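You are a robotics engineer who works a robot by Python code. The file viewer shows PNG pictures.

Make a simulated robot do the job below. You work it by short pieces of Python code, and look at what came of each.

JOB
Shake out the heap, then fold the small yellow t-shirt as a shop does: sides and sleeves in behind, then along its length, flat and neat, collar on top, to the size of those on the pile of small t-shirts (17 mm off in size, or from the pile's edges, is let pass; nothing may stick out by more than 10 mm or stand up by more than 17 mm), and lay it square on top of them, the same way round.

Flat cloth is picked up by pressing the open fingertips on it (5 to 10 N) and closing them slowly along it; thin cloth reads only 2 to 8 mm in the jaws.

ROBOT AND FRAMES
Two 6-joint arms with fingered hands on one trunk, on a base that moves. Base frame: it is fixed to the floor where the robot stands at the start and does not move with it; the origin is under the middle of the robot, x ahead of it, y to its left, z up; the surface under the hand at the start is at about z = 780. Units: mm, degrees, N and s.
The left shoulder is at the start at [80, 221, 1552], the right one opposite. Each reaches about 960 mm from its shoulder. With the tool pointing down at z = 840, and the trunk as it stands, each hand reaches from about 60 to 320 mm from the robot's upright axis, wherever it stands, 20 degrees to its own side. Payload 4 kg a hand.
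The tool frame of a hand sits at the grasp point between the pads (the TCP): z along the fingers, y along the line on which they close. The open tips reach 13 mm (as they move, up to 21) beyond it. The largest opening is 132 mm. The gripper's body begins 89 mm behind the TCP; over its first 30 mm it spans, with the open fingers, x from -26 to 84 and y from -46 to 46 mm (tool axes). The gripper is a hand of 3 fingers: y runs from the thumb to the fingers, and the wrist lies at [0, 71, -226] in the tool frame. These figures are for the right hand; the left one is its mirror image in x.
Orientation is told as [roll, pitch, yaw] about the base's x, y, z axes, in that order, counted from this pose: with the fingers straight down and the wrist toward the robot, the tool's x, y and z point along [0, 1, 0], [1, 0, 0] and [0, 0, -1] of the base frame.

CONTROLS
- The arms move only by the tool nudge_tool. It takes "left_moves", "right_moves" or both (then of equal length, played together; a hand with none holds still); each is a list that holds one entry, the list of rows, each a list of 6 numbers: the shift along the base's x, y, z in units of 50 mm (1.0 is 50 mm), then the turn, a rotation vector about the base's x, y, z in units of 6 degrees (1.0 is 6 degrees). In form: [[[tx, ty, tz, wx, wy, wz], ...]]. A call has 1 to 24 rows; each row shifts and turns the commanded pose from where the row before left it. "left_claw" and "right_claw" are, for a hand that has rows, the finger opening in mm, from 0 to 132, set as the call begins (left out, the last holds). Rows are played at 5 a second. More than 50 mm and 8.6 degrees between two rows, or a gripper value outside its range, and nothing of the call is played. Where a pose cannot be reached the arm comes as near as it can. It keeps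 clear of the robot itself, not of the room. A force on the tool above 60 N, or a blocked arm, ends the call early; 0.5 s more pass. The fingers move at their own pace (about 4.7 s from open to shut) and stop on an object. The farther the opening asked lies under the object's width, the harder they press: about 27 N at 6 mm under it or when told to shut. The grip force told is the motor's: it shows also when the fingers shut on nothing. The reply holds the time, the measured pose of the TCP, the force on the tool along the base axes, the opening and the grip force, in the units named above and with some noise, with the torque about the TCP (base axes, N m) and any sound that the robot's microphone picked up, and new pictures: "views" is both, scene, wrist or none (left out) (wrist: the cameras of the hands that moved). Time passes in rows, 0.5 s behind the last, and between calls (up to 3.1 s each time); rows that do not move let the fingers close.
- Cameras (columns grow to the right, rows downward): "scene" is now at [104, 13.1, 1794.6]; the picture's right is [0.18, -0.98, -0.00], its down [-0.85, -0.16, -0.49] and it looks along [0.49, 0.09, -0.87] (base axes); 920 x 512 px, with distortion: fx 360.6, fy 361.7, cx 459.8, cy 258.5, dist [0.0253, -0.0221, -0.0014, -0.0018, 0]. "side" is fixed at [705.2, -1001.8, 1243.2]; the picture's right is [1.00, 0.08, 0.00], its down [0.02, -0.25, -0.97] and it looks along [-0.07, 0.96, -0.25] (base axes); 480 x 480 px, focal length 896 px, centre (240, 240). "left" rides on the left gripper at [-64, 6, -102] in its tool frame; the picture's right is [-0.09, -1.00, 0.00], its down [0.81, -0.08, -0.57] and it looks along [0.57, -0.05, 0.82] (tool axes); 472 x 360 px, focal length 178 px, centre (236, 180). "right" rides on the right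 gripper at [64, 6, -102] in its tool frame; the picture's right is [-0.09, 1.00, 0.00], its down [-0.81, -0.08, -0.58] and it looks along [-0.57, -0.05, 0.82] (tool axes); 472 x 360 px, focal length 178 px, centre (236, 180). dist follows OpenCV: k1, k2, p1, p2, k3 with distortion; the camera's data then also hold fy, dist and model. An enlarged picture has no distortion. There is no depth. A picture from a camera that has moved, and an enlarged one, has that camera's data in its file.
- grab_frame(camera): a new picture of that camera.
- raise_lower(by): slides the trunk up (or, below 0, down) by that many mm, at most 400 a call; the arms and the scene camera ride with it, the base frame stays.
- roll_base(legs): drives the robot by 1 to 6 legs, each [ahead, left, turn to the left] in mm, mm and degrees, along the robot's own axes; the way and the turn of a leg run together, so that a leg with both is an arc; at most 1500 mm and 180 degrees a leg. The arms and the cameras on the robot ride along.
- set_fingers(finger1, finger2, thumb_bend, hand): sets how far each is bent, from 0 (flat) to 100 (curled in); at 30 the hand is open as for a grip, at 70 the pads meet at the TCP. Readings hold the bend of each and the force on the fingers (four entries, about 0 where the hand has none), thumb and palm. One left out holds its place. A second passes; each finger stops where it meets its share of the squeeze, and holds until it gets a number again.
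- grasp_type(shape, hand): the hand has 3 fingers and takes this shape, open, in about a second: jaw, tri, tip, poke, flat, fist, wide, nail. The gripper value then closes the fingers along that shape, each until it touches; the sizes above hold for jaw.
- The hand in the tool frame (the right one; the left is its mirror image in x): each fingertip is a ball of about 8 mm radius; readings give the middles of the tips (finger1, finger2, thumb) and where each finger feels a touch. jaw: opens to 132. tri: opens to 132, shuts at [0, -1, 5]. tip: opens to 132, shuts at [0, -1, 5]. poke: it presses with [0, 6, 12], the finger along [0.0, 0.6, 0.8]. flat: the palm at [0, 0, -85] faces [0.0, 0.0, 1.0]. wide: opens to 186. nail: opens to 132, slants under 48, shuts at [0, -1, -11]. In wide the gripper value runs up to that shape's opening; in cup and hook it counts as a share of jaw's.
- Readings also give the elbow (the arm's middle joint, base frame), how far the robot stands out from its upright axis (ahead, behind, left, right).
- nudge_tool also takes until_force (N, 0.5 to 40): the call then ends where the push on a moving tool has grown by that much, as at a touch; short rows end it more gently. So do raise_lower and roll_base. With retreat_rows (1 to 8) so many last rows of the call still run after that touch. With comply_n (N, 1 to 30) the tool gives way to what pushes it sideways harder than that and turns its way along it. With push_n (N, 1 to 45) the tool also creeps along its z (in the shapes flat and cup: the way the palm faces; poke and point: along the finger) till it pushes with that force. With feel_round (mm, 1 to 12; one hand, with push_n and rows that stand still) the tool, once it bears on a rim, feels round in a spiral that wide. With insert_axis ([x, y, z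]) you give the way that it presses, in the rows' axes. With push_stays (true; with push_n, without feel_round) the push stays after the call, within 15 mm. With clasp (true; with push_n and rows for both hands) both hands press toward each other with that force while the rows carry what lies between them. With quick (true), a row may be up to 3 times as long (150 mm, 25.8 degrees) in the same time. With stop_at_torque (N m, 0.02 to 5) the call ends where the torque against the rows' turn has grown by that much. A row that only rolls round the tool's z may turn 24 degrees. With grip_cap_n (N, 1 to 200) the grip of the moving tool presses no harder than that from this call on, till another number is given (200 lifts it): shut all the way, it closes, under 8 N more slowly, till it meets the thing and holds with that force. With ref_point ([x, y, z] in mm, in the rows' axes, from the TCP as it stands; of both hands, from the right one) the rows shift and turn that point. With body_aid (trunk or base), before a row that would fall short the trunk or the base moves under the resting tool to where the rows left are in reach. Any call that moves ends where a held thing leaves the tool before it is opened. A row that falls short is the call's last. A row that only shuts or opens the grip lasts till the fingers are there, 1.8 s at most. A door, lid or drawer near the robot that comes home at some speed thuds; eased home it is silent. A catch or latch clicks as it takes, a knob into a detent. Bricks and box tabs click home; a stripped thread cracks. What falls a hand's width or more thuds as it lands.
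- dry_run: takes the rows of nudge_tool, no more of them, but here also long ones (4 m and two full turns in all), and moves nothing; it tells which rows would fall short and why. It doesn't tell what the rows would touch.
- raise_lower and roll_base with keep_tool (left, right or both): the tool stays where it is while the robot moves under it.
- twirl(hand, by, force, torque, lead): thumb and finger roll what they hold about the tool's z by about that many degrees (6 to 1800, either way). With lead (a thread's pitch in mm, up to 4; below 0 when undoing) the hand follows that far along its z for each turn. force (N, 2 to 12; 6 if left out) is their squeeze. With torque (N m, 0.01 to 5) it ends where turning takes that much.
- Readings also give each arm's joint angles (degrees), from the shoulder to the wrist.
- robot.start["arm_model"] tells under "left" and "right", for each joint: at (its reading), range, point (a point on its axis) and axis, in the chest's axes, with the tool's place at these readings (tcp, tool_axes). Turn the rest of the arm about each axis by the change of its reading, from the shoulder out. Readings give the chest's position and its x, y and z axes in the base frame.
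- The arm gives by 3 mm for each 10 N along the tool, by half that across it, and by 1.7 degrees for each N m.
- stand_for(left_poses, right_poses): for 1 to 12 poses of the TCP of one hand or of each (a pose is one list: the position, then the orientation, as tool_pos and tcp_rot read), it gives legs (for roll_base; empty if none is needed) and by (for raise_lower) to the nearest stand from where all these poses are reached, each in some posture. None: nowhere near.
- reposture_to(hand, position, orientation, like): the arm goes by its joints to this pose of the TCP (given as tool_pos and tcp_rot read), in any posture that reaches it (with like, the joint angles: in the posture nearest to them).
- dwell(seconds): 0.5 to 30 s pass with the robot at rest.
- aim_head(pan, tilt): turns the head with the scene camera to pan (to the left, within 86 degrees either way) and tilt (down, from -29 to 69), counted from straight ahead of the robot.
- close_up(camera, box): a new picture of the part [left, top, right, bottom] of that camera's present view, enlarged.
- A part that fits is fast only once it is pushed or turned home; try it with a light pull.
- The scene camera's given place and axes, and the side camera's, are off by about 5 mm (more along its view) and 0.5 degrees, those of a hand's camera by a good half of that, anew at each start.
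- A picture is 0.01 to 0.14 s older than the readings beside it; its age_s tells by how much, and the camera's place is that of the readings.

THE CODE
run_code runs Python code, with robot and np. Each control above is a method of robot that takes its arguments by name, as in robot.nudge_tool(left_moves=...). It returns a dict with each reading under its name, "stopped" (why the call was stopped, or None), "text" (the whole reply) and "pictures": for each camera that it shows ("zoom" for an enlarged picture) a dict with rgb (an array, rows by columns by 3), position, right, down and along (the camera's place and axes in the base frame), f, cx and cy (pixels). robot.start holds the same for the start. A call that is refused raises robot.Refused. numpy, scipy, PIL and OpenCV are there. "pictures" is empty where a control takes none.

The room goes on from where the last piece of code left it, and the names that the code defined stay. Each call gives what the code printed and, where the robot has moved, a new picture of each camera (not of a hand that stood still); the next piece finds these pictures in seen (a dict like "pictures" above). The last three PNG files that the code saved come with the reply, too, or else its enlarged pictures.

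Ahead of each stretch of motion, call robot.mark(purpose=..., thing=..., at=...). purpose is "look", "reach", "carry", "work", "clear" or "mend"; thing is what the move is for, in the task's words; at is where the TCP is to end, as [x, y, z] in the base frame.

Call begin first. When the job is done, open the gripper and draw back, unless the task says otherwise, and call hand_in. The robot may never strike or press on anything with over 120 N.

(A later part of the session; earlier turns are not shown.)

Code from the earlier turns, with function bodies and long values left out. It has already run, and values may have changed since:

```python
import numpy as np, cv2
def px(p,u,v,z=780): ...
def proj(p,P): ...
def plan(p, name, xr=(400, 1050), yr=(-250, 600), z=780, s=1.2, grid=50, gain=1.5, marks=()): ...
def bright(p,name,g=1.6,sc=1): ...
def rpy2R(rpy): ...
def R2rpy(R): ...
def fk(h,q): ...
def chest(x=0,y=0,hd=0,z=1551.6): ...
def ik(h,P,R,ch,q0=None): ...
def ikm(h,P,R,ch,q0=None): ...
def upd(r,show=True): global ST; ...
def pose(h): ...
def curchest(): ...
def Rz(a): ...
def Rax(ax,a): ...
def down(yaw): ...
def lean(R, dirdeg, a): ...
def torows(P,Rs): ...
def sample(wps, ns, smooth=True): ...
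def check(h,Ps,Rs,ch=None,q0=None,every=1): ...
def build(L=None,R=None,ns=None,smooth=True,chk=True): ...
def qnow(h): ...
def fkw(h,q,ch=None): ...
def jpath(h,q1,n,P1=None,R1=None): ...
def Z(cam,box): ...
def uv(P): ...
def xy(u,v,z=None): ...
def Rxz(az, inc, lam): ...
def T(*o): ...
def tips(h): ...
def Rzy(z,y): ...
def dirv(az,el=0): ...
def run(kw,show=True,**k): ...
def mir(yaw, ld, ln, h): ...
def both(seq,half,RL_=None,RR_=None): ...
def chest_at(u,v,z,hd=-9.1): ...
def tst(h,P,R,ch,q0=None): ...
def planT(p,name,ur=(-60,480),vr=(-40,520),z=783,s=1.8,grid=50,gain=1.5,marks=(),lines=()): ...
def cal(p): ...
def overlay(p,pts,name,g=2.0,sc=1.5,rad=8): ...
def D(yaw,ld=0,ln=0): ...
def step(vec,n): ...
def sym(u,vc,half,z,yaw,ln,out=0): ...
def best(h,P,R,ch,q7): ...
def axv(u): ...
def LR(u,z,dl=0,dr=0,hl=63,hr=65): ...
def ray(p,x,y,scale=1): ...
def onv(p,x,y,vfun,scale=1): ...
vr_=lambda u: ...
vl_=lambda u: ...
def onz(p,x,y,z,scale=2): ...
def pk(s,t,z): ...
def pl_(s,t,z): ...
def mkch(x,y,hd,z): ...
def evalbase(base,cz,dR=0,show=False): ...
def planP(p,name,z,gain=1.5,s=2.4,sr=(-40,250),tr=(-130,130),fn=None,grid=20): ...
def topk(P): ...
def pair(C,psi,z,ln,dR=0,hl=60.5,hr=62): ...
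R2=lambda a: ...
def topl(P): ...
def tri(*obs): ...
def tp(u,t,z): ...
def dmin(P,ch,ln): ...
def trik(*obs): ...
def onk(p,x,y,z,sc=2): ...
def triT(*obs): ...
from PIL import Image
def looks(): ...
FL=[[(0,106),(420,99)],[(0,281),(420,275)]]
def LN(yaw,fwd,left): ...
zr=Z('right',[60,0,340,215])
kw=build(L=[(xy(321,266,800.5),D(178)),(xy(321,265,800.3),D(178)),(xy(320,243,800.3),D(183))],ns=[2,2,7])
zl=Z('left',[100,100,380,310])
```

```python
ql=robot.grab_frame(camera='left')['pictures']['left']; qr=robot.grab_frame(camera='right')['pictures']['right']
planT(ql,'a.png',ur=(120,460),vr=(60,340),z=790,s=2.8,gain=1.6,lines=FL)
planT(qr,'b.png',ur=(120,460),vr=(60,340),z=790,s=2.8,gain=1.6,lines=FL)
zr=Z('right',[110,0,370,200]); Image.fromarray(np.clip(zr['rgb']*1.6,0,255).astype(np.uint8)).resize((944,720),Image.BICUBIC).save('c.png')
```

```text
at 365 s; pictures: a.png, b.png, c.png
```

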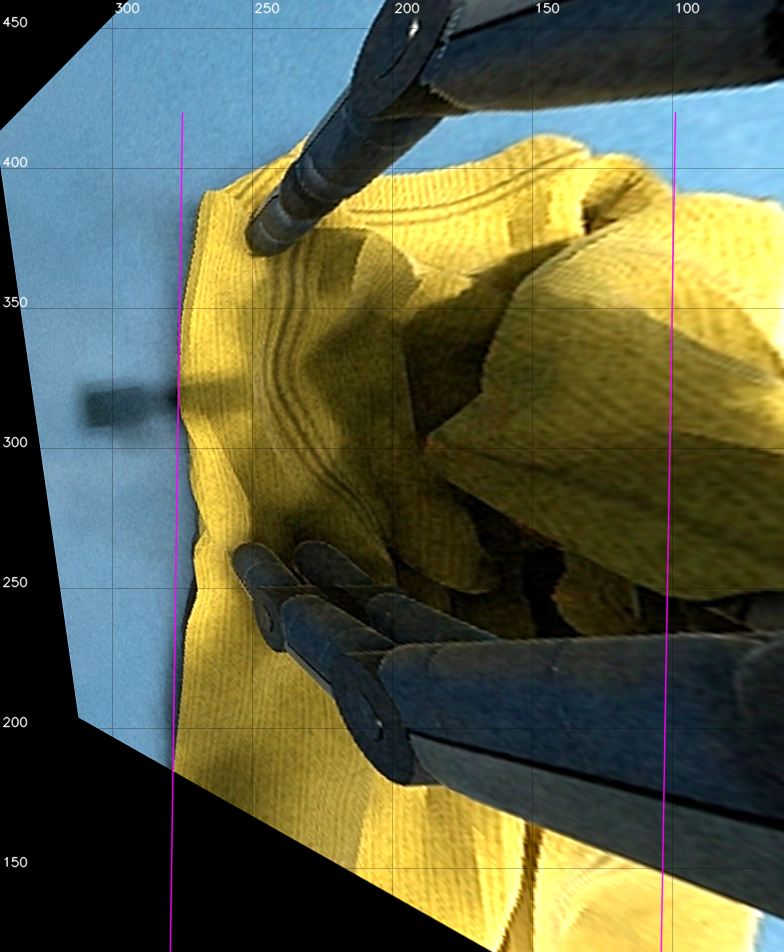

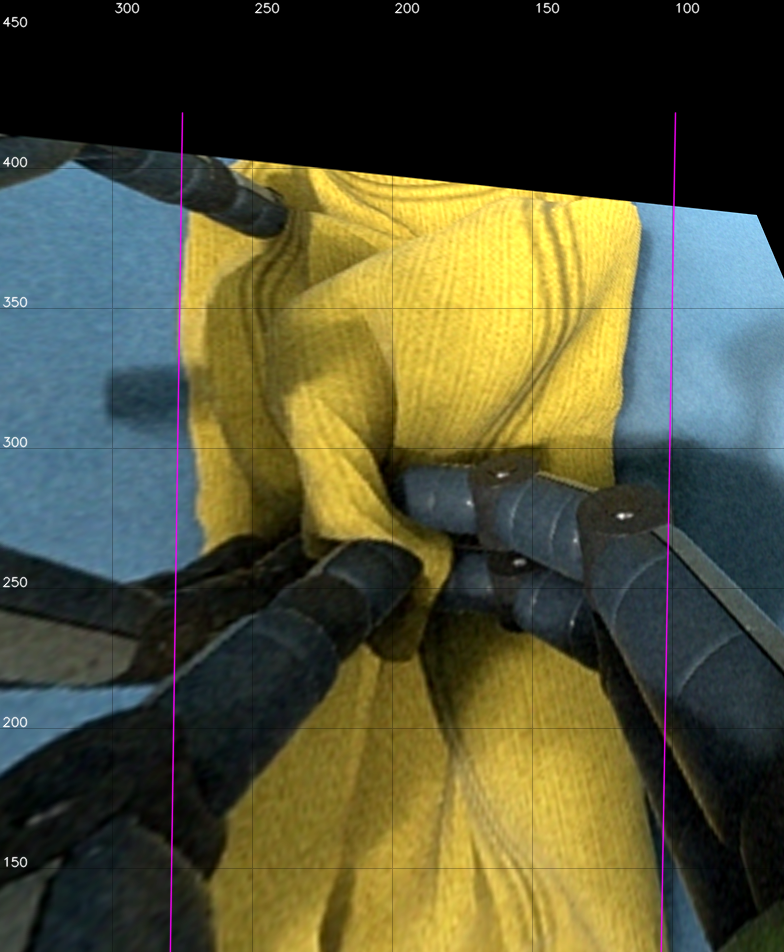

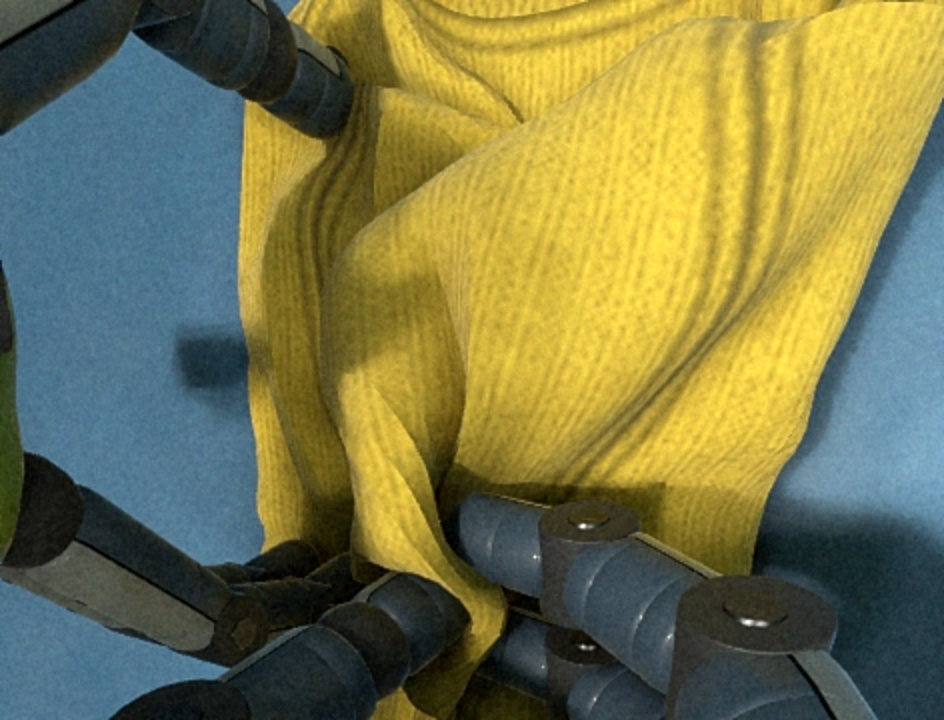

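```python
robot.mark(purpose='work',thing='right sleeve of the yellow t-shirt',at=[float(x) for x in xy(280,160,817)])
kw=build(L=[(xy(320,246,825),D(183)),(xy(305,285,862),D(180))],
         R=[(xy(279,166,835),LN(278,12,32)),(xy(280,159,817),LN(276,6,33))],ns=[4,5])
r=run(kw)
zl=Z('left',[120,130,360,310]); Image.fromarray(np.clip(zl['rgb']*1.7,0,255).astype(np.uint8)).resize((944,720),Image.BICUBIC).save('c.png')
p=looks()
```

```text
left rows 9 max step 15 mm 0.6 deg ikerr 0.0 qend [ -22.   17.   99.  -14.  -78. -160.]
right rows 9 max step 5 mm 1.4 deg ikerr 0.0 qend [  6.  13.  83.  73. -97.  85.]
t 367.9 stopped None base [218.8, 86.1, -8.9] chest z 1321.3
  left [804.0, 35.4, 862.3] [0.2, 0.4, 171.0] F [-0.8, -0.6, -0.3] w 104.0 g 0.0 q [-22.7, 16.1, 0.0, 100.1, -14.6, -78.3, -159.3]
  right [759.3, -85.1, 817.3] [10.7, 31.9, -90.5] F [0.1, 0.5, 0.1] w 0.0 g 27.1 q [5.6, 12.5, 0.0, 84.9, 73.2, -97.4, 85.8]
at 368 s; pictures: scene, right, left, side, c.png, a.png, b.png
```

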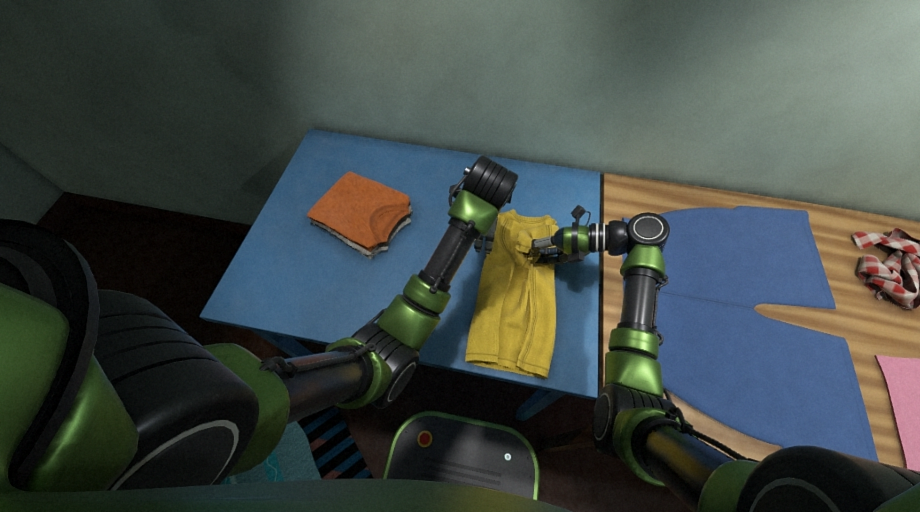

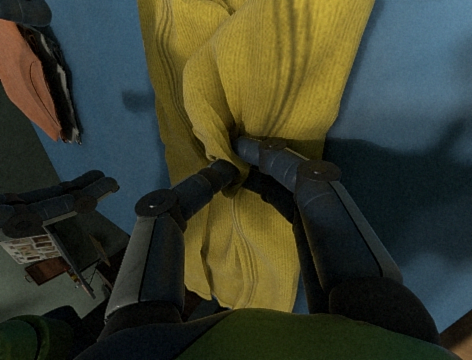

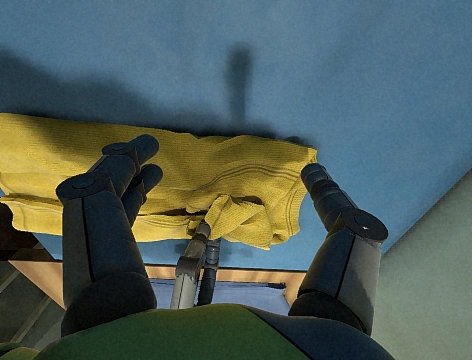

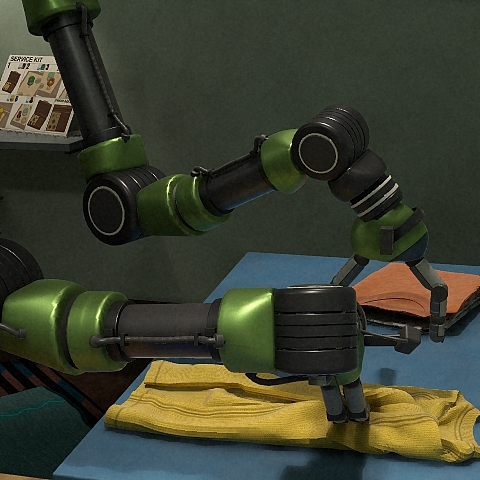

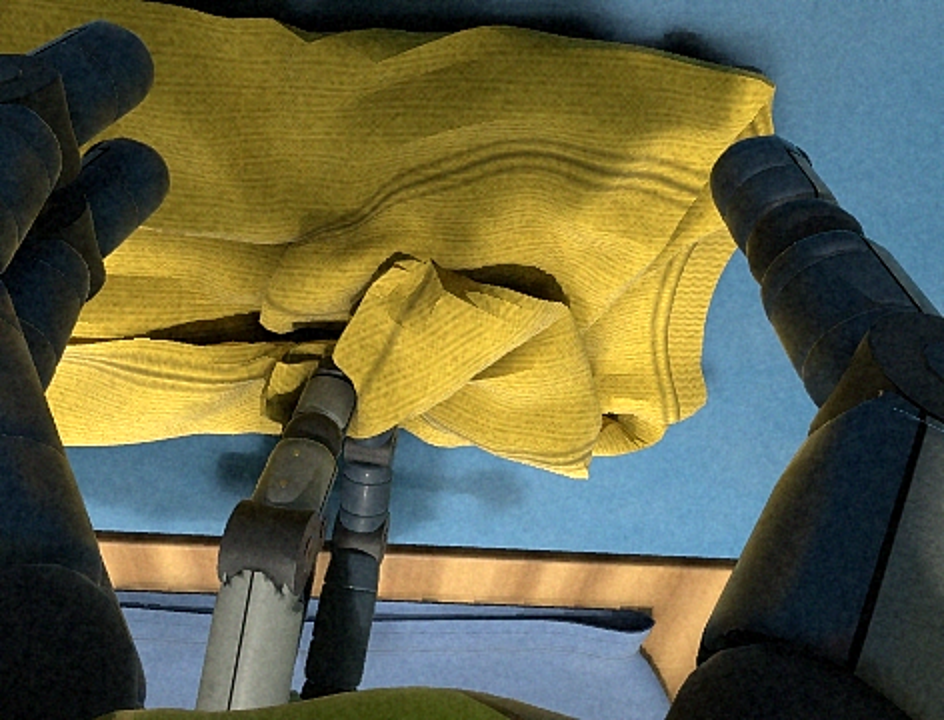

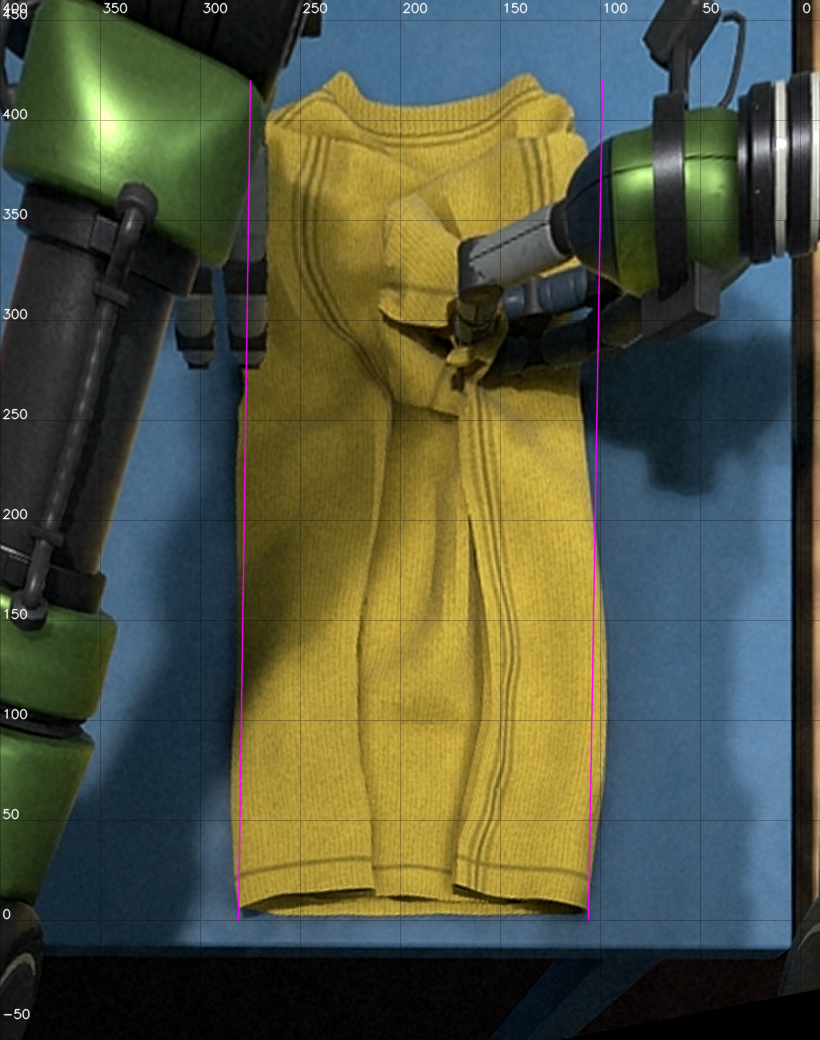

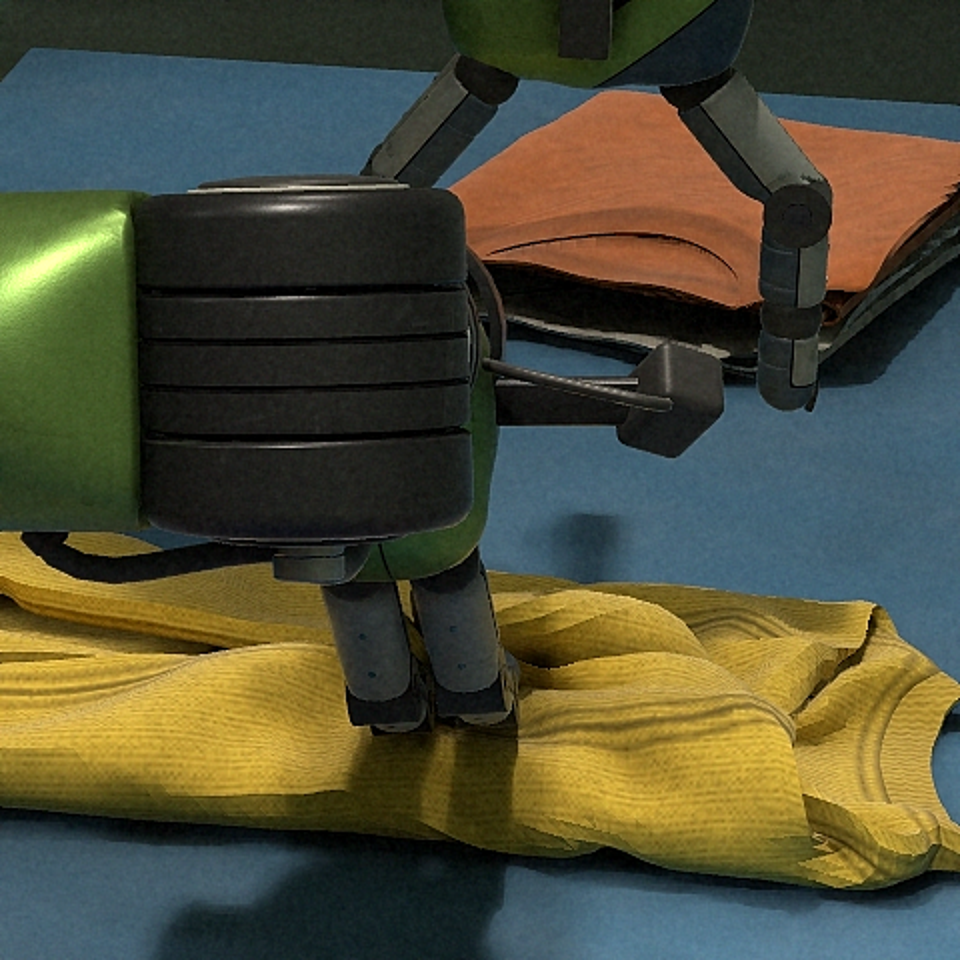

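```python
robot.mark(purpose='clear',thing='right sleeve of the yellow t-shirt',at=[float(x) for x in xy(285,150,858)])
kw=build(R=[(xy(280,166,821),LN(276,6,33)),(xy(280,171,826),LN(276,6,30)),(xy(283,160,845),LN(275,5,22)),(xy(285,145,862),LN(274,4,14))],ns=[3,3,3,3])
r=run(kw,right_claw=36)
zl=Z('left',[120,130,360,310]); Image.fromarray(np.clip(zl['rgb']*1.7,0,255).astype(np.uint8)).resize((944,720),Image.BICUBIC).save('c.png')
p=looks()
```

```text
right rows 12 max step 9 mm 2.7 deg ikerr 0.0 qend [   0.   16.   95.   56. -102.  102.]
t 370.9 stopped None base [218.8, 86.1, -8.9] chest z 1321.3
  left [804.0, 35.2, 862.1] [0.1, 0.3, 171.0] F [-0.8, -0.4, -0.2] w 104.0 g 0.0 q [-22.7, 16.2, 0.0, 100.0, -14.7, -78.4, -159.2]
  right [761.8, -99.5, 861.6] [5.1, 13.9, -94.7] F [0.1, 0.1, -0.8] w 37.1 g 0.1 q [0.2, 15.6, 0.0, 96.5, 56.0, -102.4, 102.2]
at 371 s; pictures: scene, right, side, c.png, a.png, b.png
```

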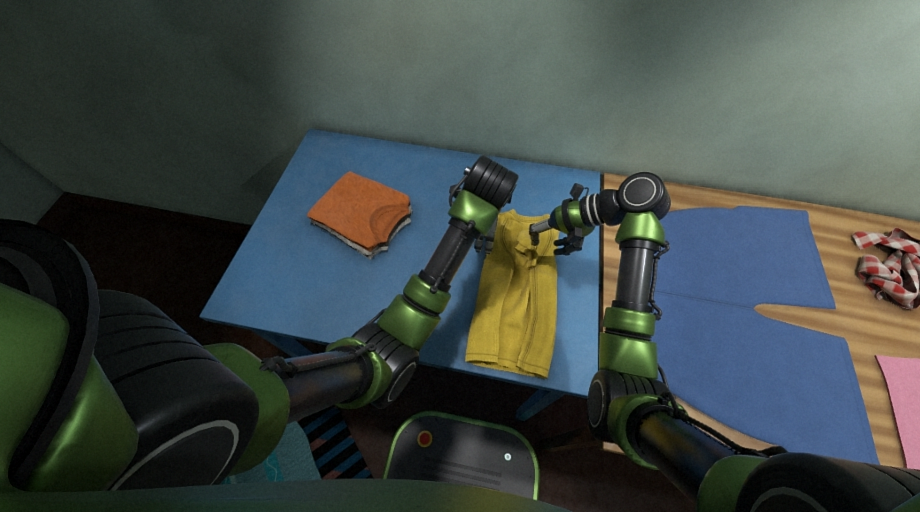

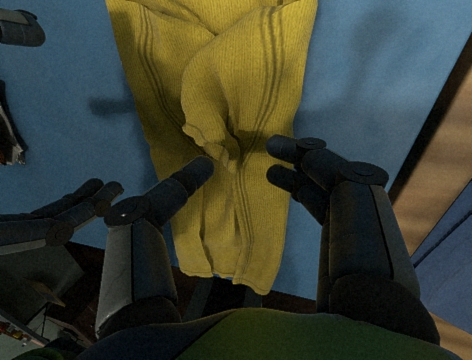

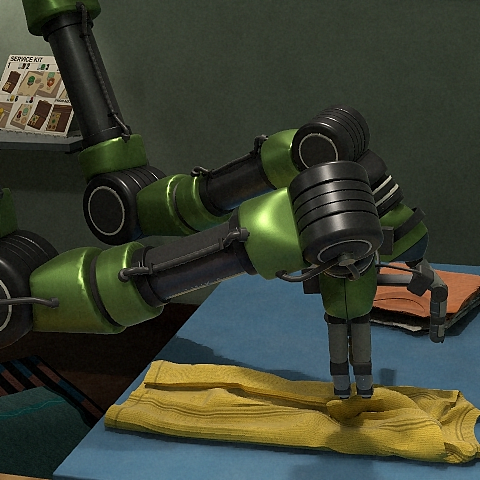

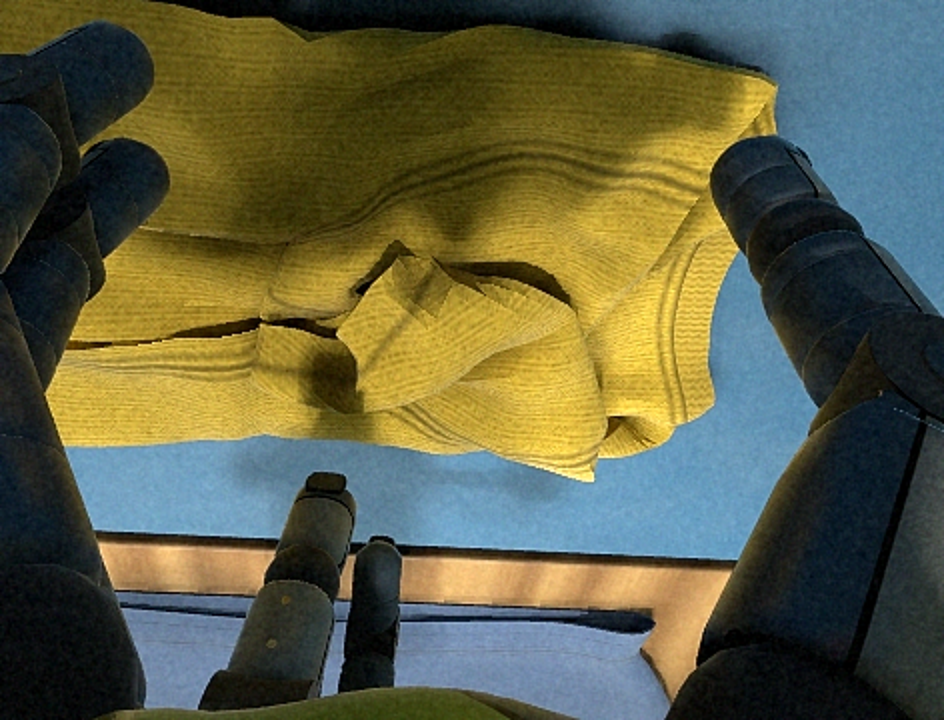

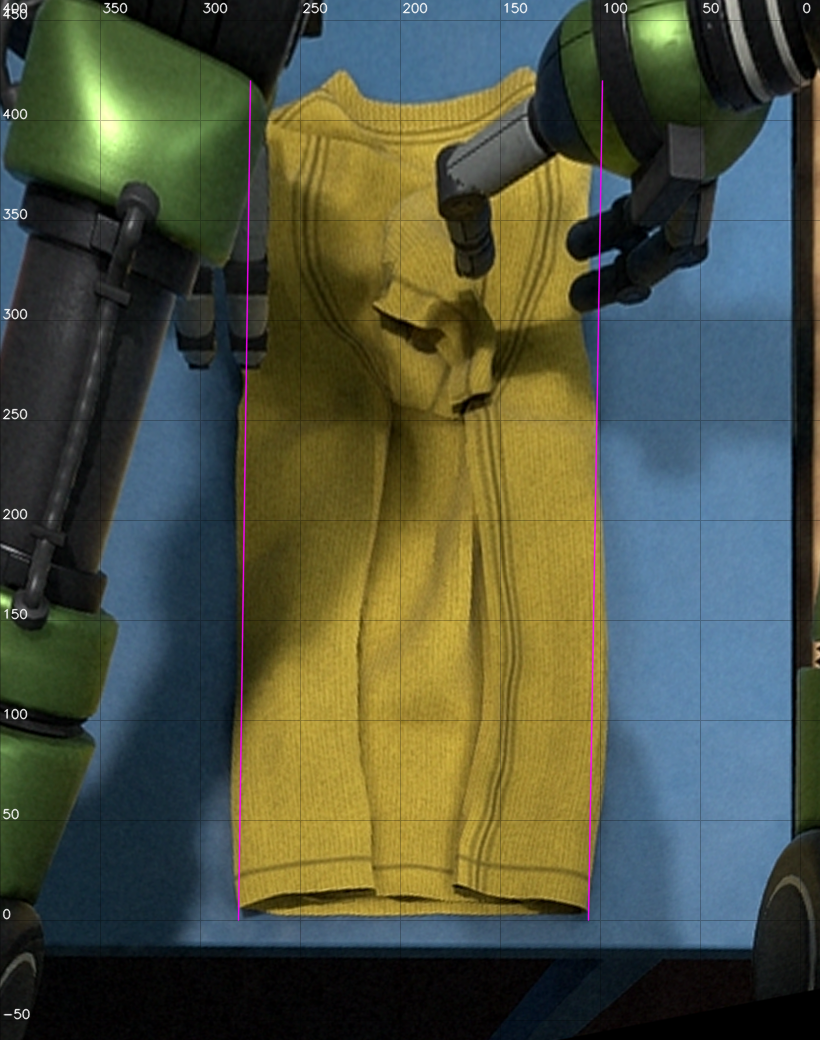

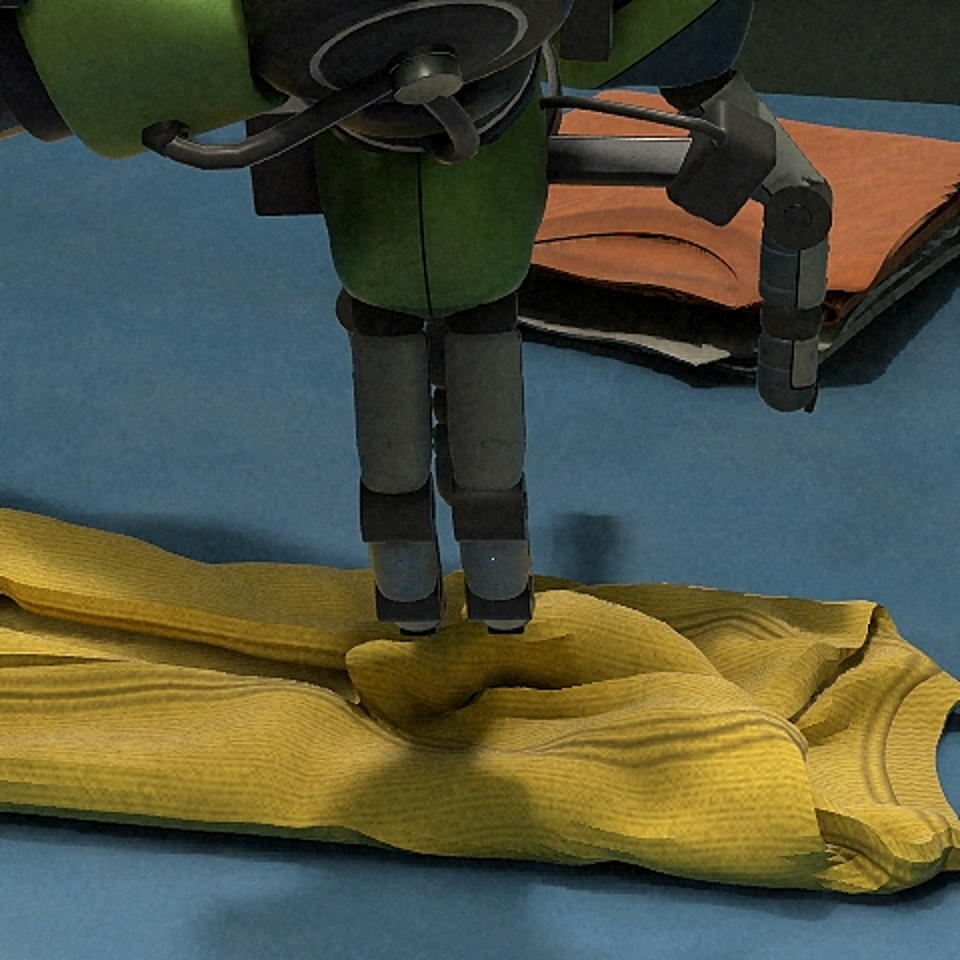

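```python
zr=Z('right',[130,0,320,200]); Image.fromarray(np.clip(zr['rgb']*1.6,0,255).astype(np.uint8)).resize((944,720),Image.BICUBIC).save('a.png')
zl=Z('left',[180,175,290,260]); Image.fromarray(np.clip(zl['rgb']*1.6,0,255).astype(np.uint8)).resize((944,720),Image.BICUBIC).save('b.png')
zc=cal(Z('scene',[495,215,560,280])); im=np.clip(zc['rgb']*1.6,0,255).astype(np.uint8); Image.fromarray(im).resize((im.shape[1]*3//2,im.shape[0]*3//2),Image.BICUBIC).save('c.png')
zs=Z('side',[310,380,470,480]); print(im.shape)
```

```text
(511, 920, 3)
at 371 s; pictures: a.png, b.png, c.png
```

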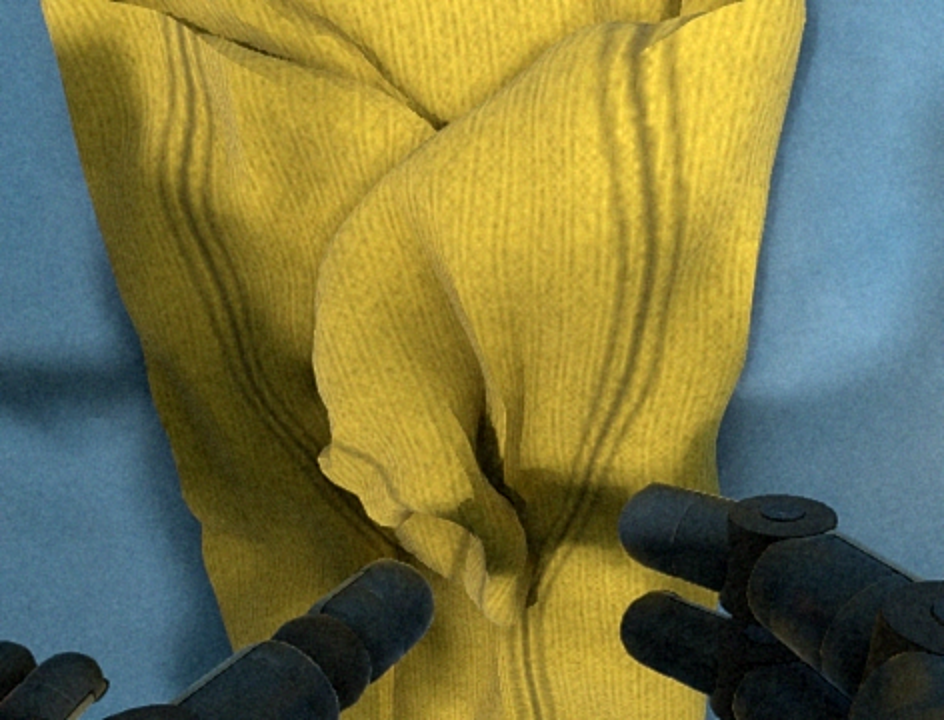

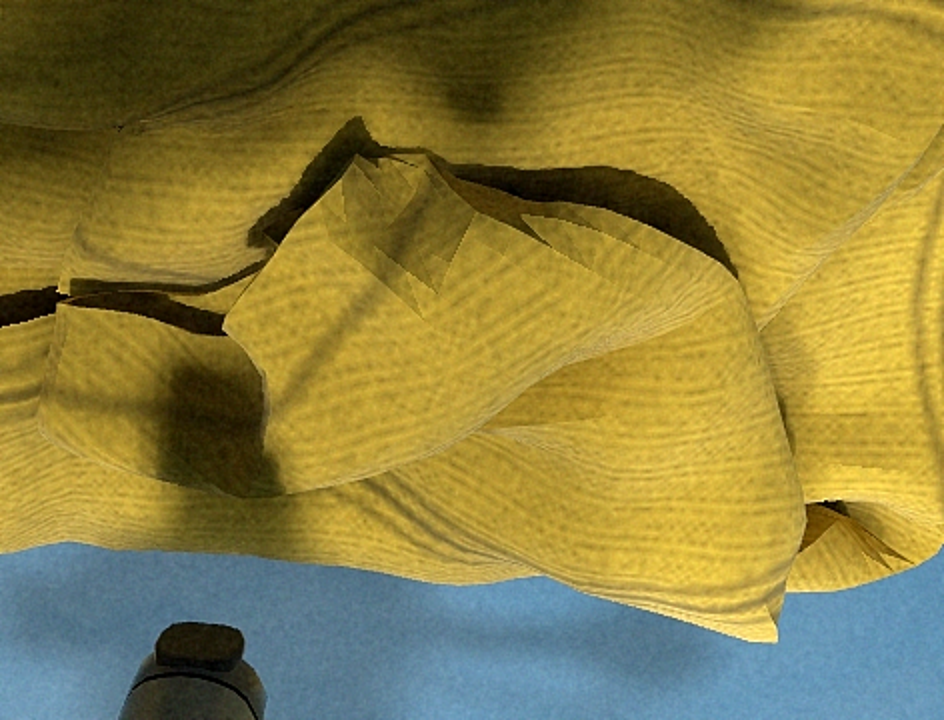

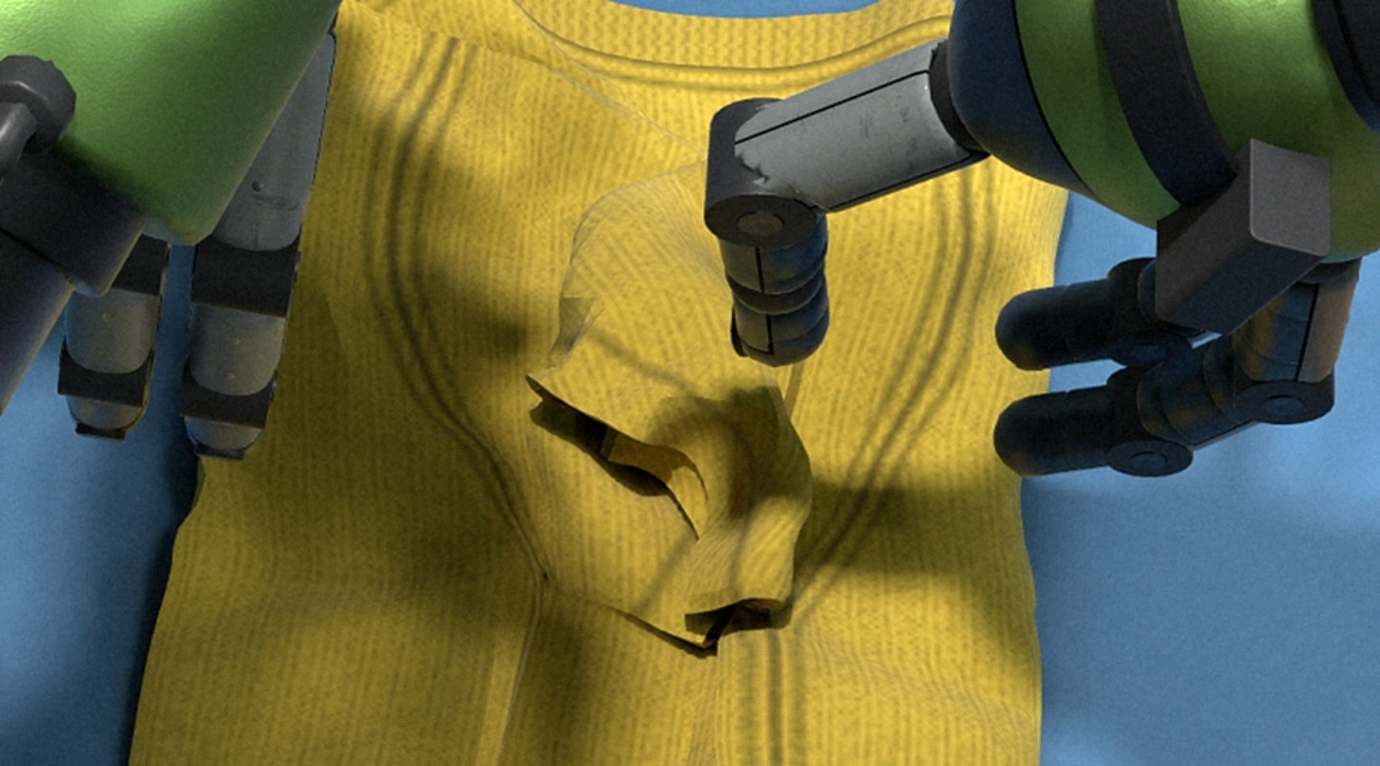

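```python
print('corner',triT((zr,320,462,2),(zl,357,155,2),(zc,528,376,1.5)))
print('cuff edge mid',triT((zr,395,525,2),(zl,225,325,2),(zc,650,443,1.5)))
print('cuff near top',triT((zr,505,625,2),(zl,42,425,2),(zc,780,605,1.5)))
print('cuff near low',triT((zl,60,303,2),(zc,690,613,1.5)))
print('L underarm',triT((zl,120,127,2),(zc,545,577,1.5)))
print('L cuff low',triT((zl,58,293,2),(zc,715,650,1.5)))
print('hump far',triT((zr,365,195,2),(zl,735,280,2),(zc,600,200,1.5)))
print('crossing',triT((zr,440,128,2),(zc,700,160,1.5)))
print('seam stitch on L sleeve',triT((zr,200,240,2),(zc,400,250,1.5)))
Image.fromarray(np.clip(zs['rgb']*1.3,0,255).astype(np.uint8)).resize((960,960),Image.BICUBIC).save('a.png')
print('hump top',[onv(zs,x,y,lambda u:180,2) for x,y in((380,400),)])
```

```text
corner (array([295.6, 215.1, 804.4]), [0.6, 1.1, 1.2])
cuff edge mid (array([280.1, 189.8, 812.6]), [1.6, 1.7, 1.3])
cuff near top (array([250.7, 160.3, 808. ]), [1.7, 1.1, 1.8])
cuff near low (array([251.3, 175.4, 796.7]), [0.7, 0.7])
L underarm (array([259.6, 204.3, 787.6]), [0.2, 0.2])
L cuff low (array([248.6, 168.6, 788. ]), [0.7, 0.7])
hump far (array([352.6, 198.4, 797.8]), [3.9, 4.8, 7.0])
crossing (array([369.7, 182.2, 785.3]), [1.4, 1.4])
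seam stitch on L sleeve (array([343.7, 248.2, 782.1]), [6.6, 6.6])
hump top [array([300., 180., 833.])]
at 371 s; pictures: a.png
```

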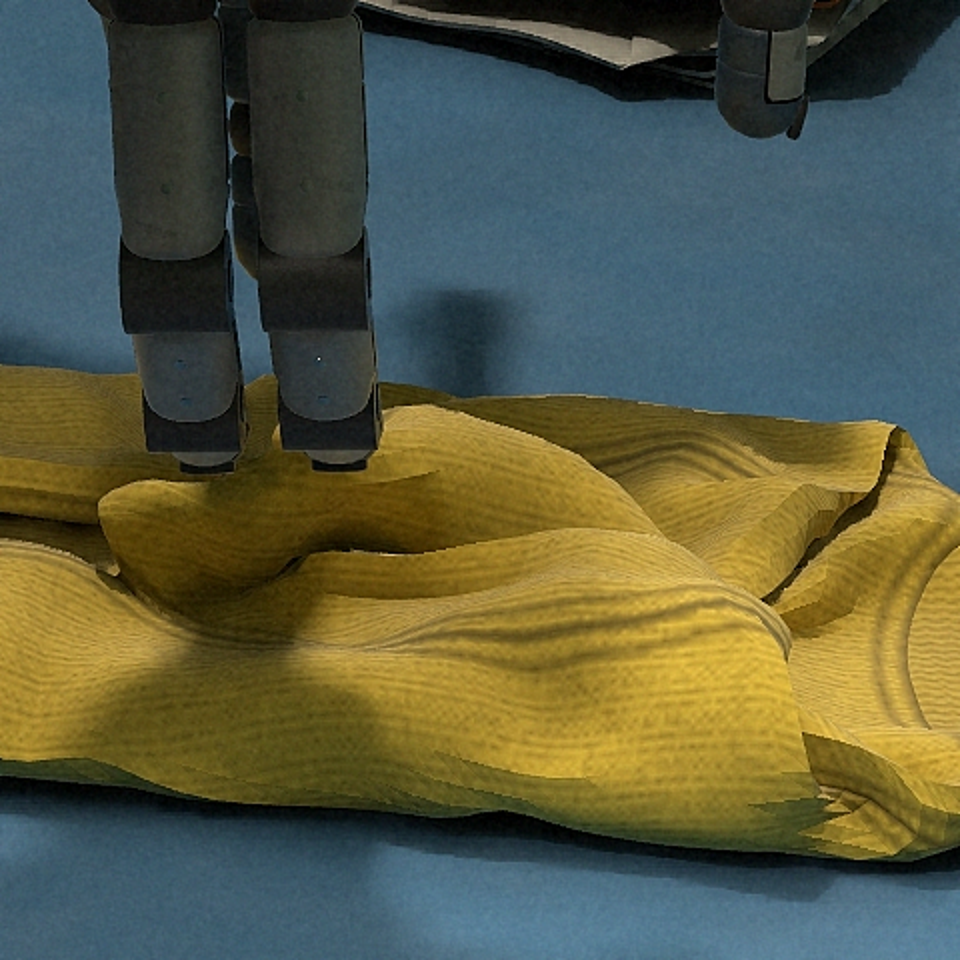

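```python
ch=curchest()
for u in (70,100,150,200):
    print(u,tst('right',xy(u,190,803),D(270),ch),tst('right',xy(u,190,803),D(275),ch))
kw=build(L=[(xy(303,265,865),D(186)),(xy(298,205,852),D(200)),(xy(297,198,838),D(202))],
         R=[(xy(235,140,868),LN(273,2,7)),(xy(160,160,862),D(272)),(xy(120,175,850),D(271))],ns=[5,6,4])
print(robot.dry_run(**kw)['text'])
```

```text
70 ([-20, -13, 123, 37, -93, 118], 0.0) ([-20, -12, 122, 39, -96, 114], 0.0)
100 ([-18, -9, 119, 38, -94, 117], 0.0) ([-18, -8, 118, 39, -97, 113], 0.0)
150 ([-16, -1, 112, 38, -96, 115], 0.0) ([-15, -1, 111, 40, -99, 111], 0.0)
200 ([-14, 6, 103, 39, -96, 113], 0.0) ([-14, 7, 102, 40, -99, 109], 0.0)
left rows 15 max step 13 mm 2.3 deg ikerr 0.0 qend [ -34.   23.   85.  -32.  -84. -128.]
right rows 15 max step 14 mm 1.5 deg ikerr 0.0 qend [ -14.   -4.  122.   40. -103.  119.]
every row is in reach
left fingertips at the last pose, as now bent (base frame): [[723.0, -50.0, 832.0], [727.0, -73.0, 833.0], [842.0, -35.0, 834.0]]
right fingertips at the last pose, as now bent (base frame): [[612.0, -70.0, 845.0], [588.0, -68.0, 846.0], [608.0, -16.0, 846.0]]
at 371 s; pictures: scene, side
```

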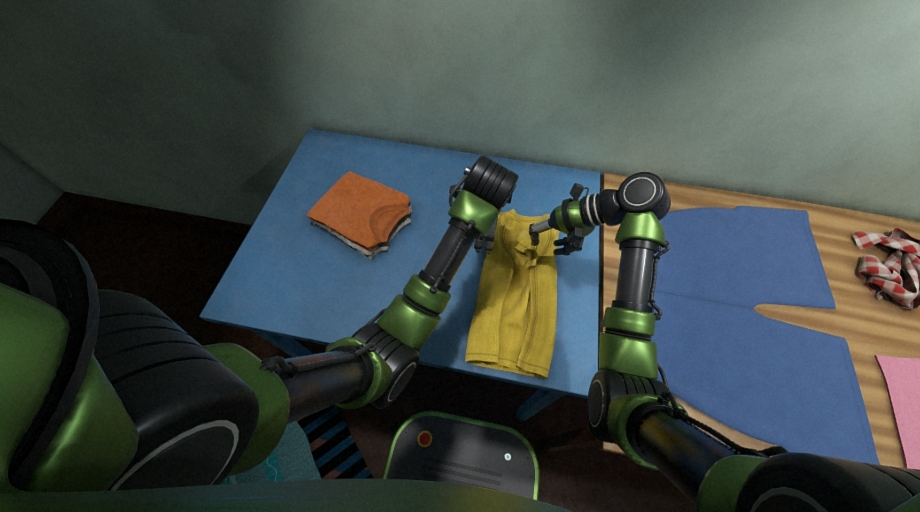

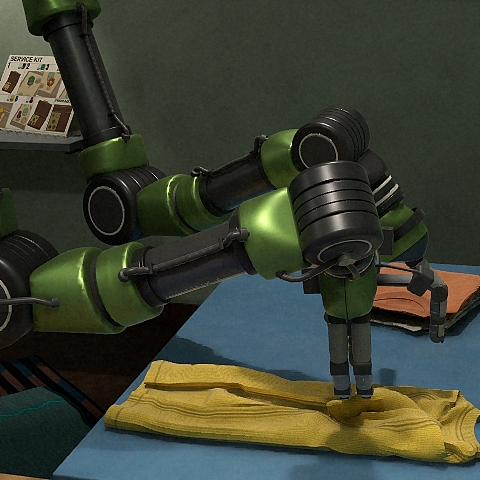

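```python
robot.mark(purpose='reach',thing='right cuff of the yellow t-shirt',at=[float(x) for x in xy(298,196,815)])
kw=build(L=[(xy(303,265,866),D(186)),(xy(299,205,855),D(200)),(xy(298,196,836),D(202)),(xy(298,196,815),D(202))],
         R=[(xy(235,130,868),LN(273,2,7)),(xy(150,125,862),D(272)),(xy(115,128,858),D(271)),(xy(105,130,856),D(271))],ns=[5,6,3,4])
r=run(kw,left_claw=48,right_claw=132)
zl=Z('left',[140,110,340,260]); Image.fromarray(np.clip(zl['rgb']*1.9,0,255).astype(np.uint8)).resize((944,720),Image.BICUBIC).save('c.png')
p=looks(); print([ (uv(t),round(t[2],1)) for t in tips('left')])
```

```text
left rows 18 max step 12 mm 2.3 deg ikerr 0.0 qend [ -34.   23.   81.  -33.  -81. -126.]
right rows 18 max step 15 mm 1.5 deg ikerr 0.0 qend [  -7.   -7.  127.   42. -109.  115.]
t 374.9 stopped None base [218.8, 86.1, -8.9] chest z 1321.3
  left [783.5, -51.1, 815.1] [0.1, -0.4, -167.4] F [-0.9, -0.1, -0.3] w 47.8 g 0.1 q [-34.3, 22.8, 0.0, 82.3, -32.3, -81.5, -126.0]
  right [581.5, -85.4, 855.7] [-0.1, -0.2, -98.0] F [-0.1, 0.2, 0.0] w 130.7 g 0.1 q [-7.2, -7.5, 0.0, 127.4, 42.3, -108.9, 114.5]
[(array([264.1, 195.2]), np.float64(810.1)), (array([273., 173.]), np.float64(810.1)), (array([329.3, 208.5]), np.float64(810.7))]
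at 375 s; pictures: scene, right, left, side, c.png, a.png, b.png
```

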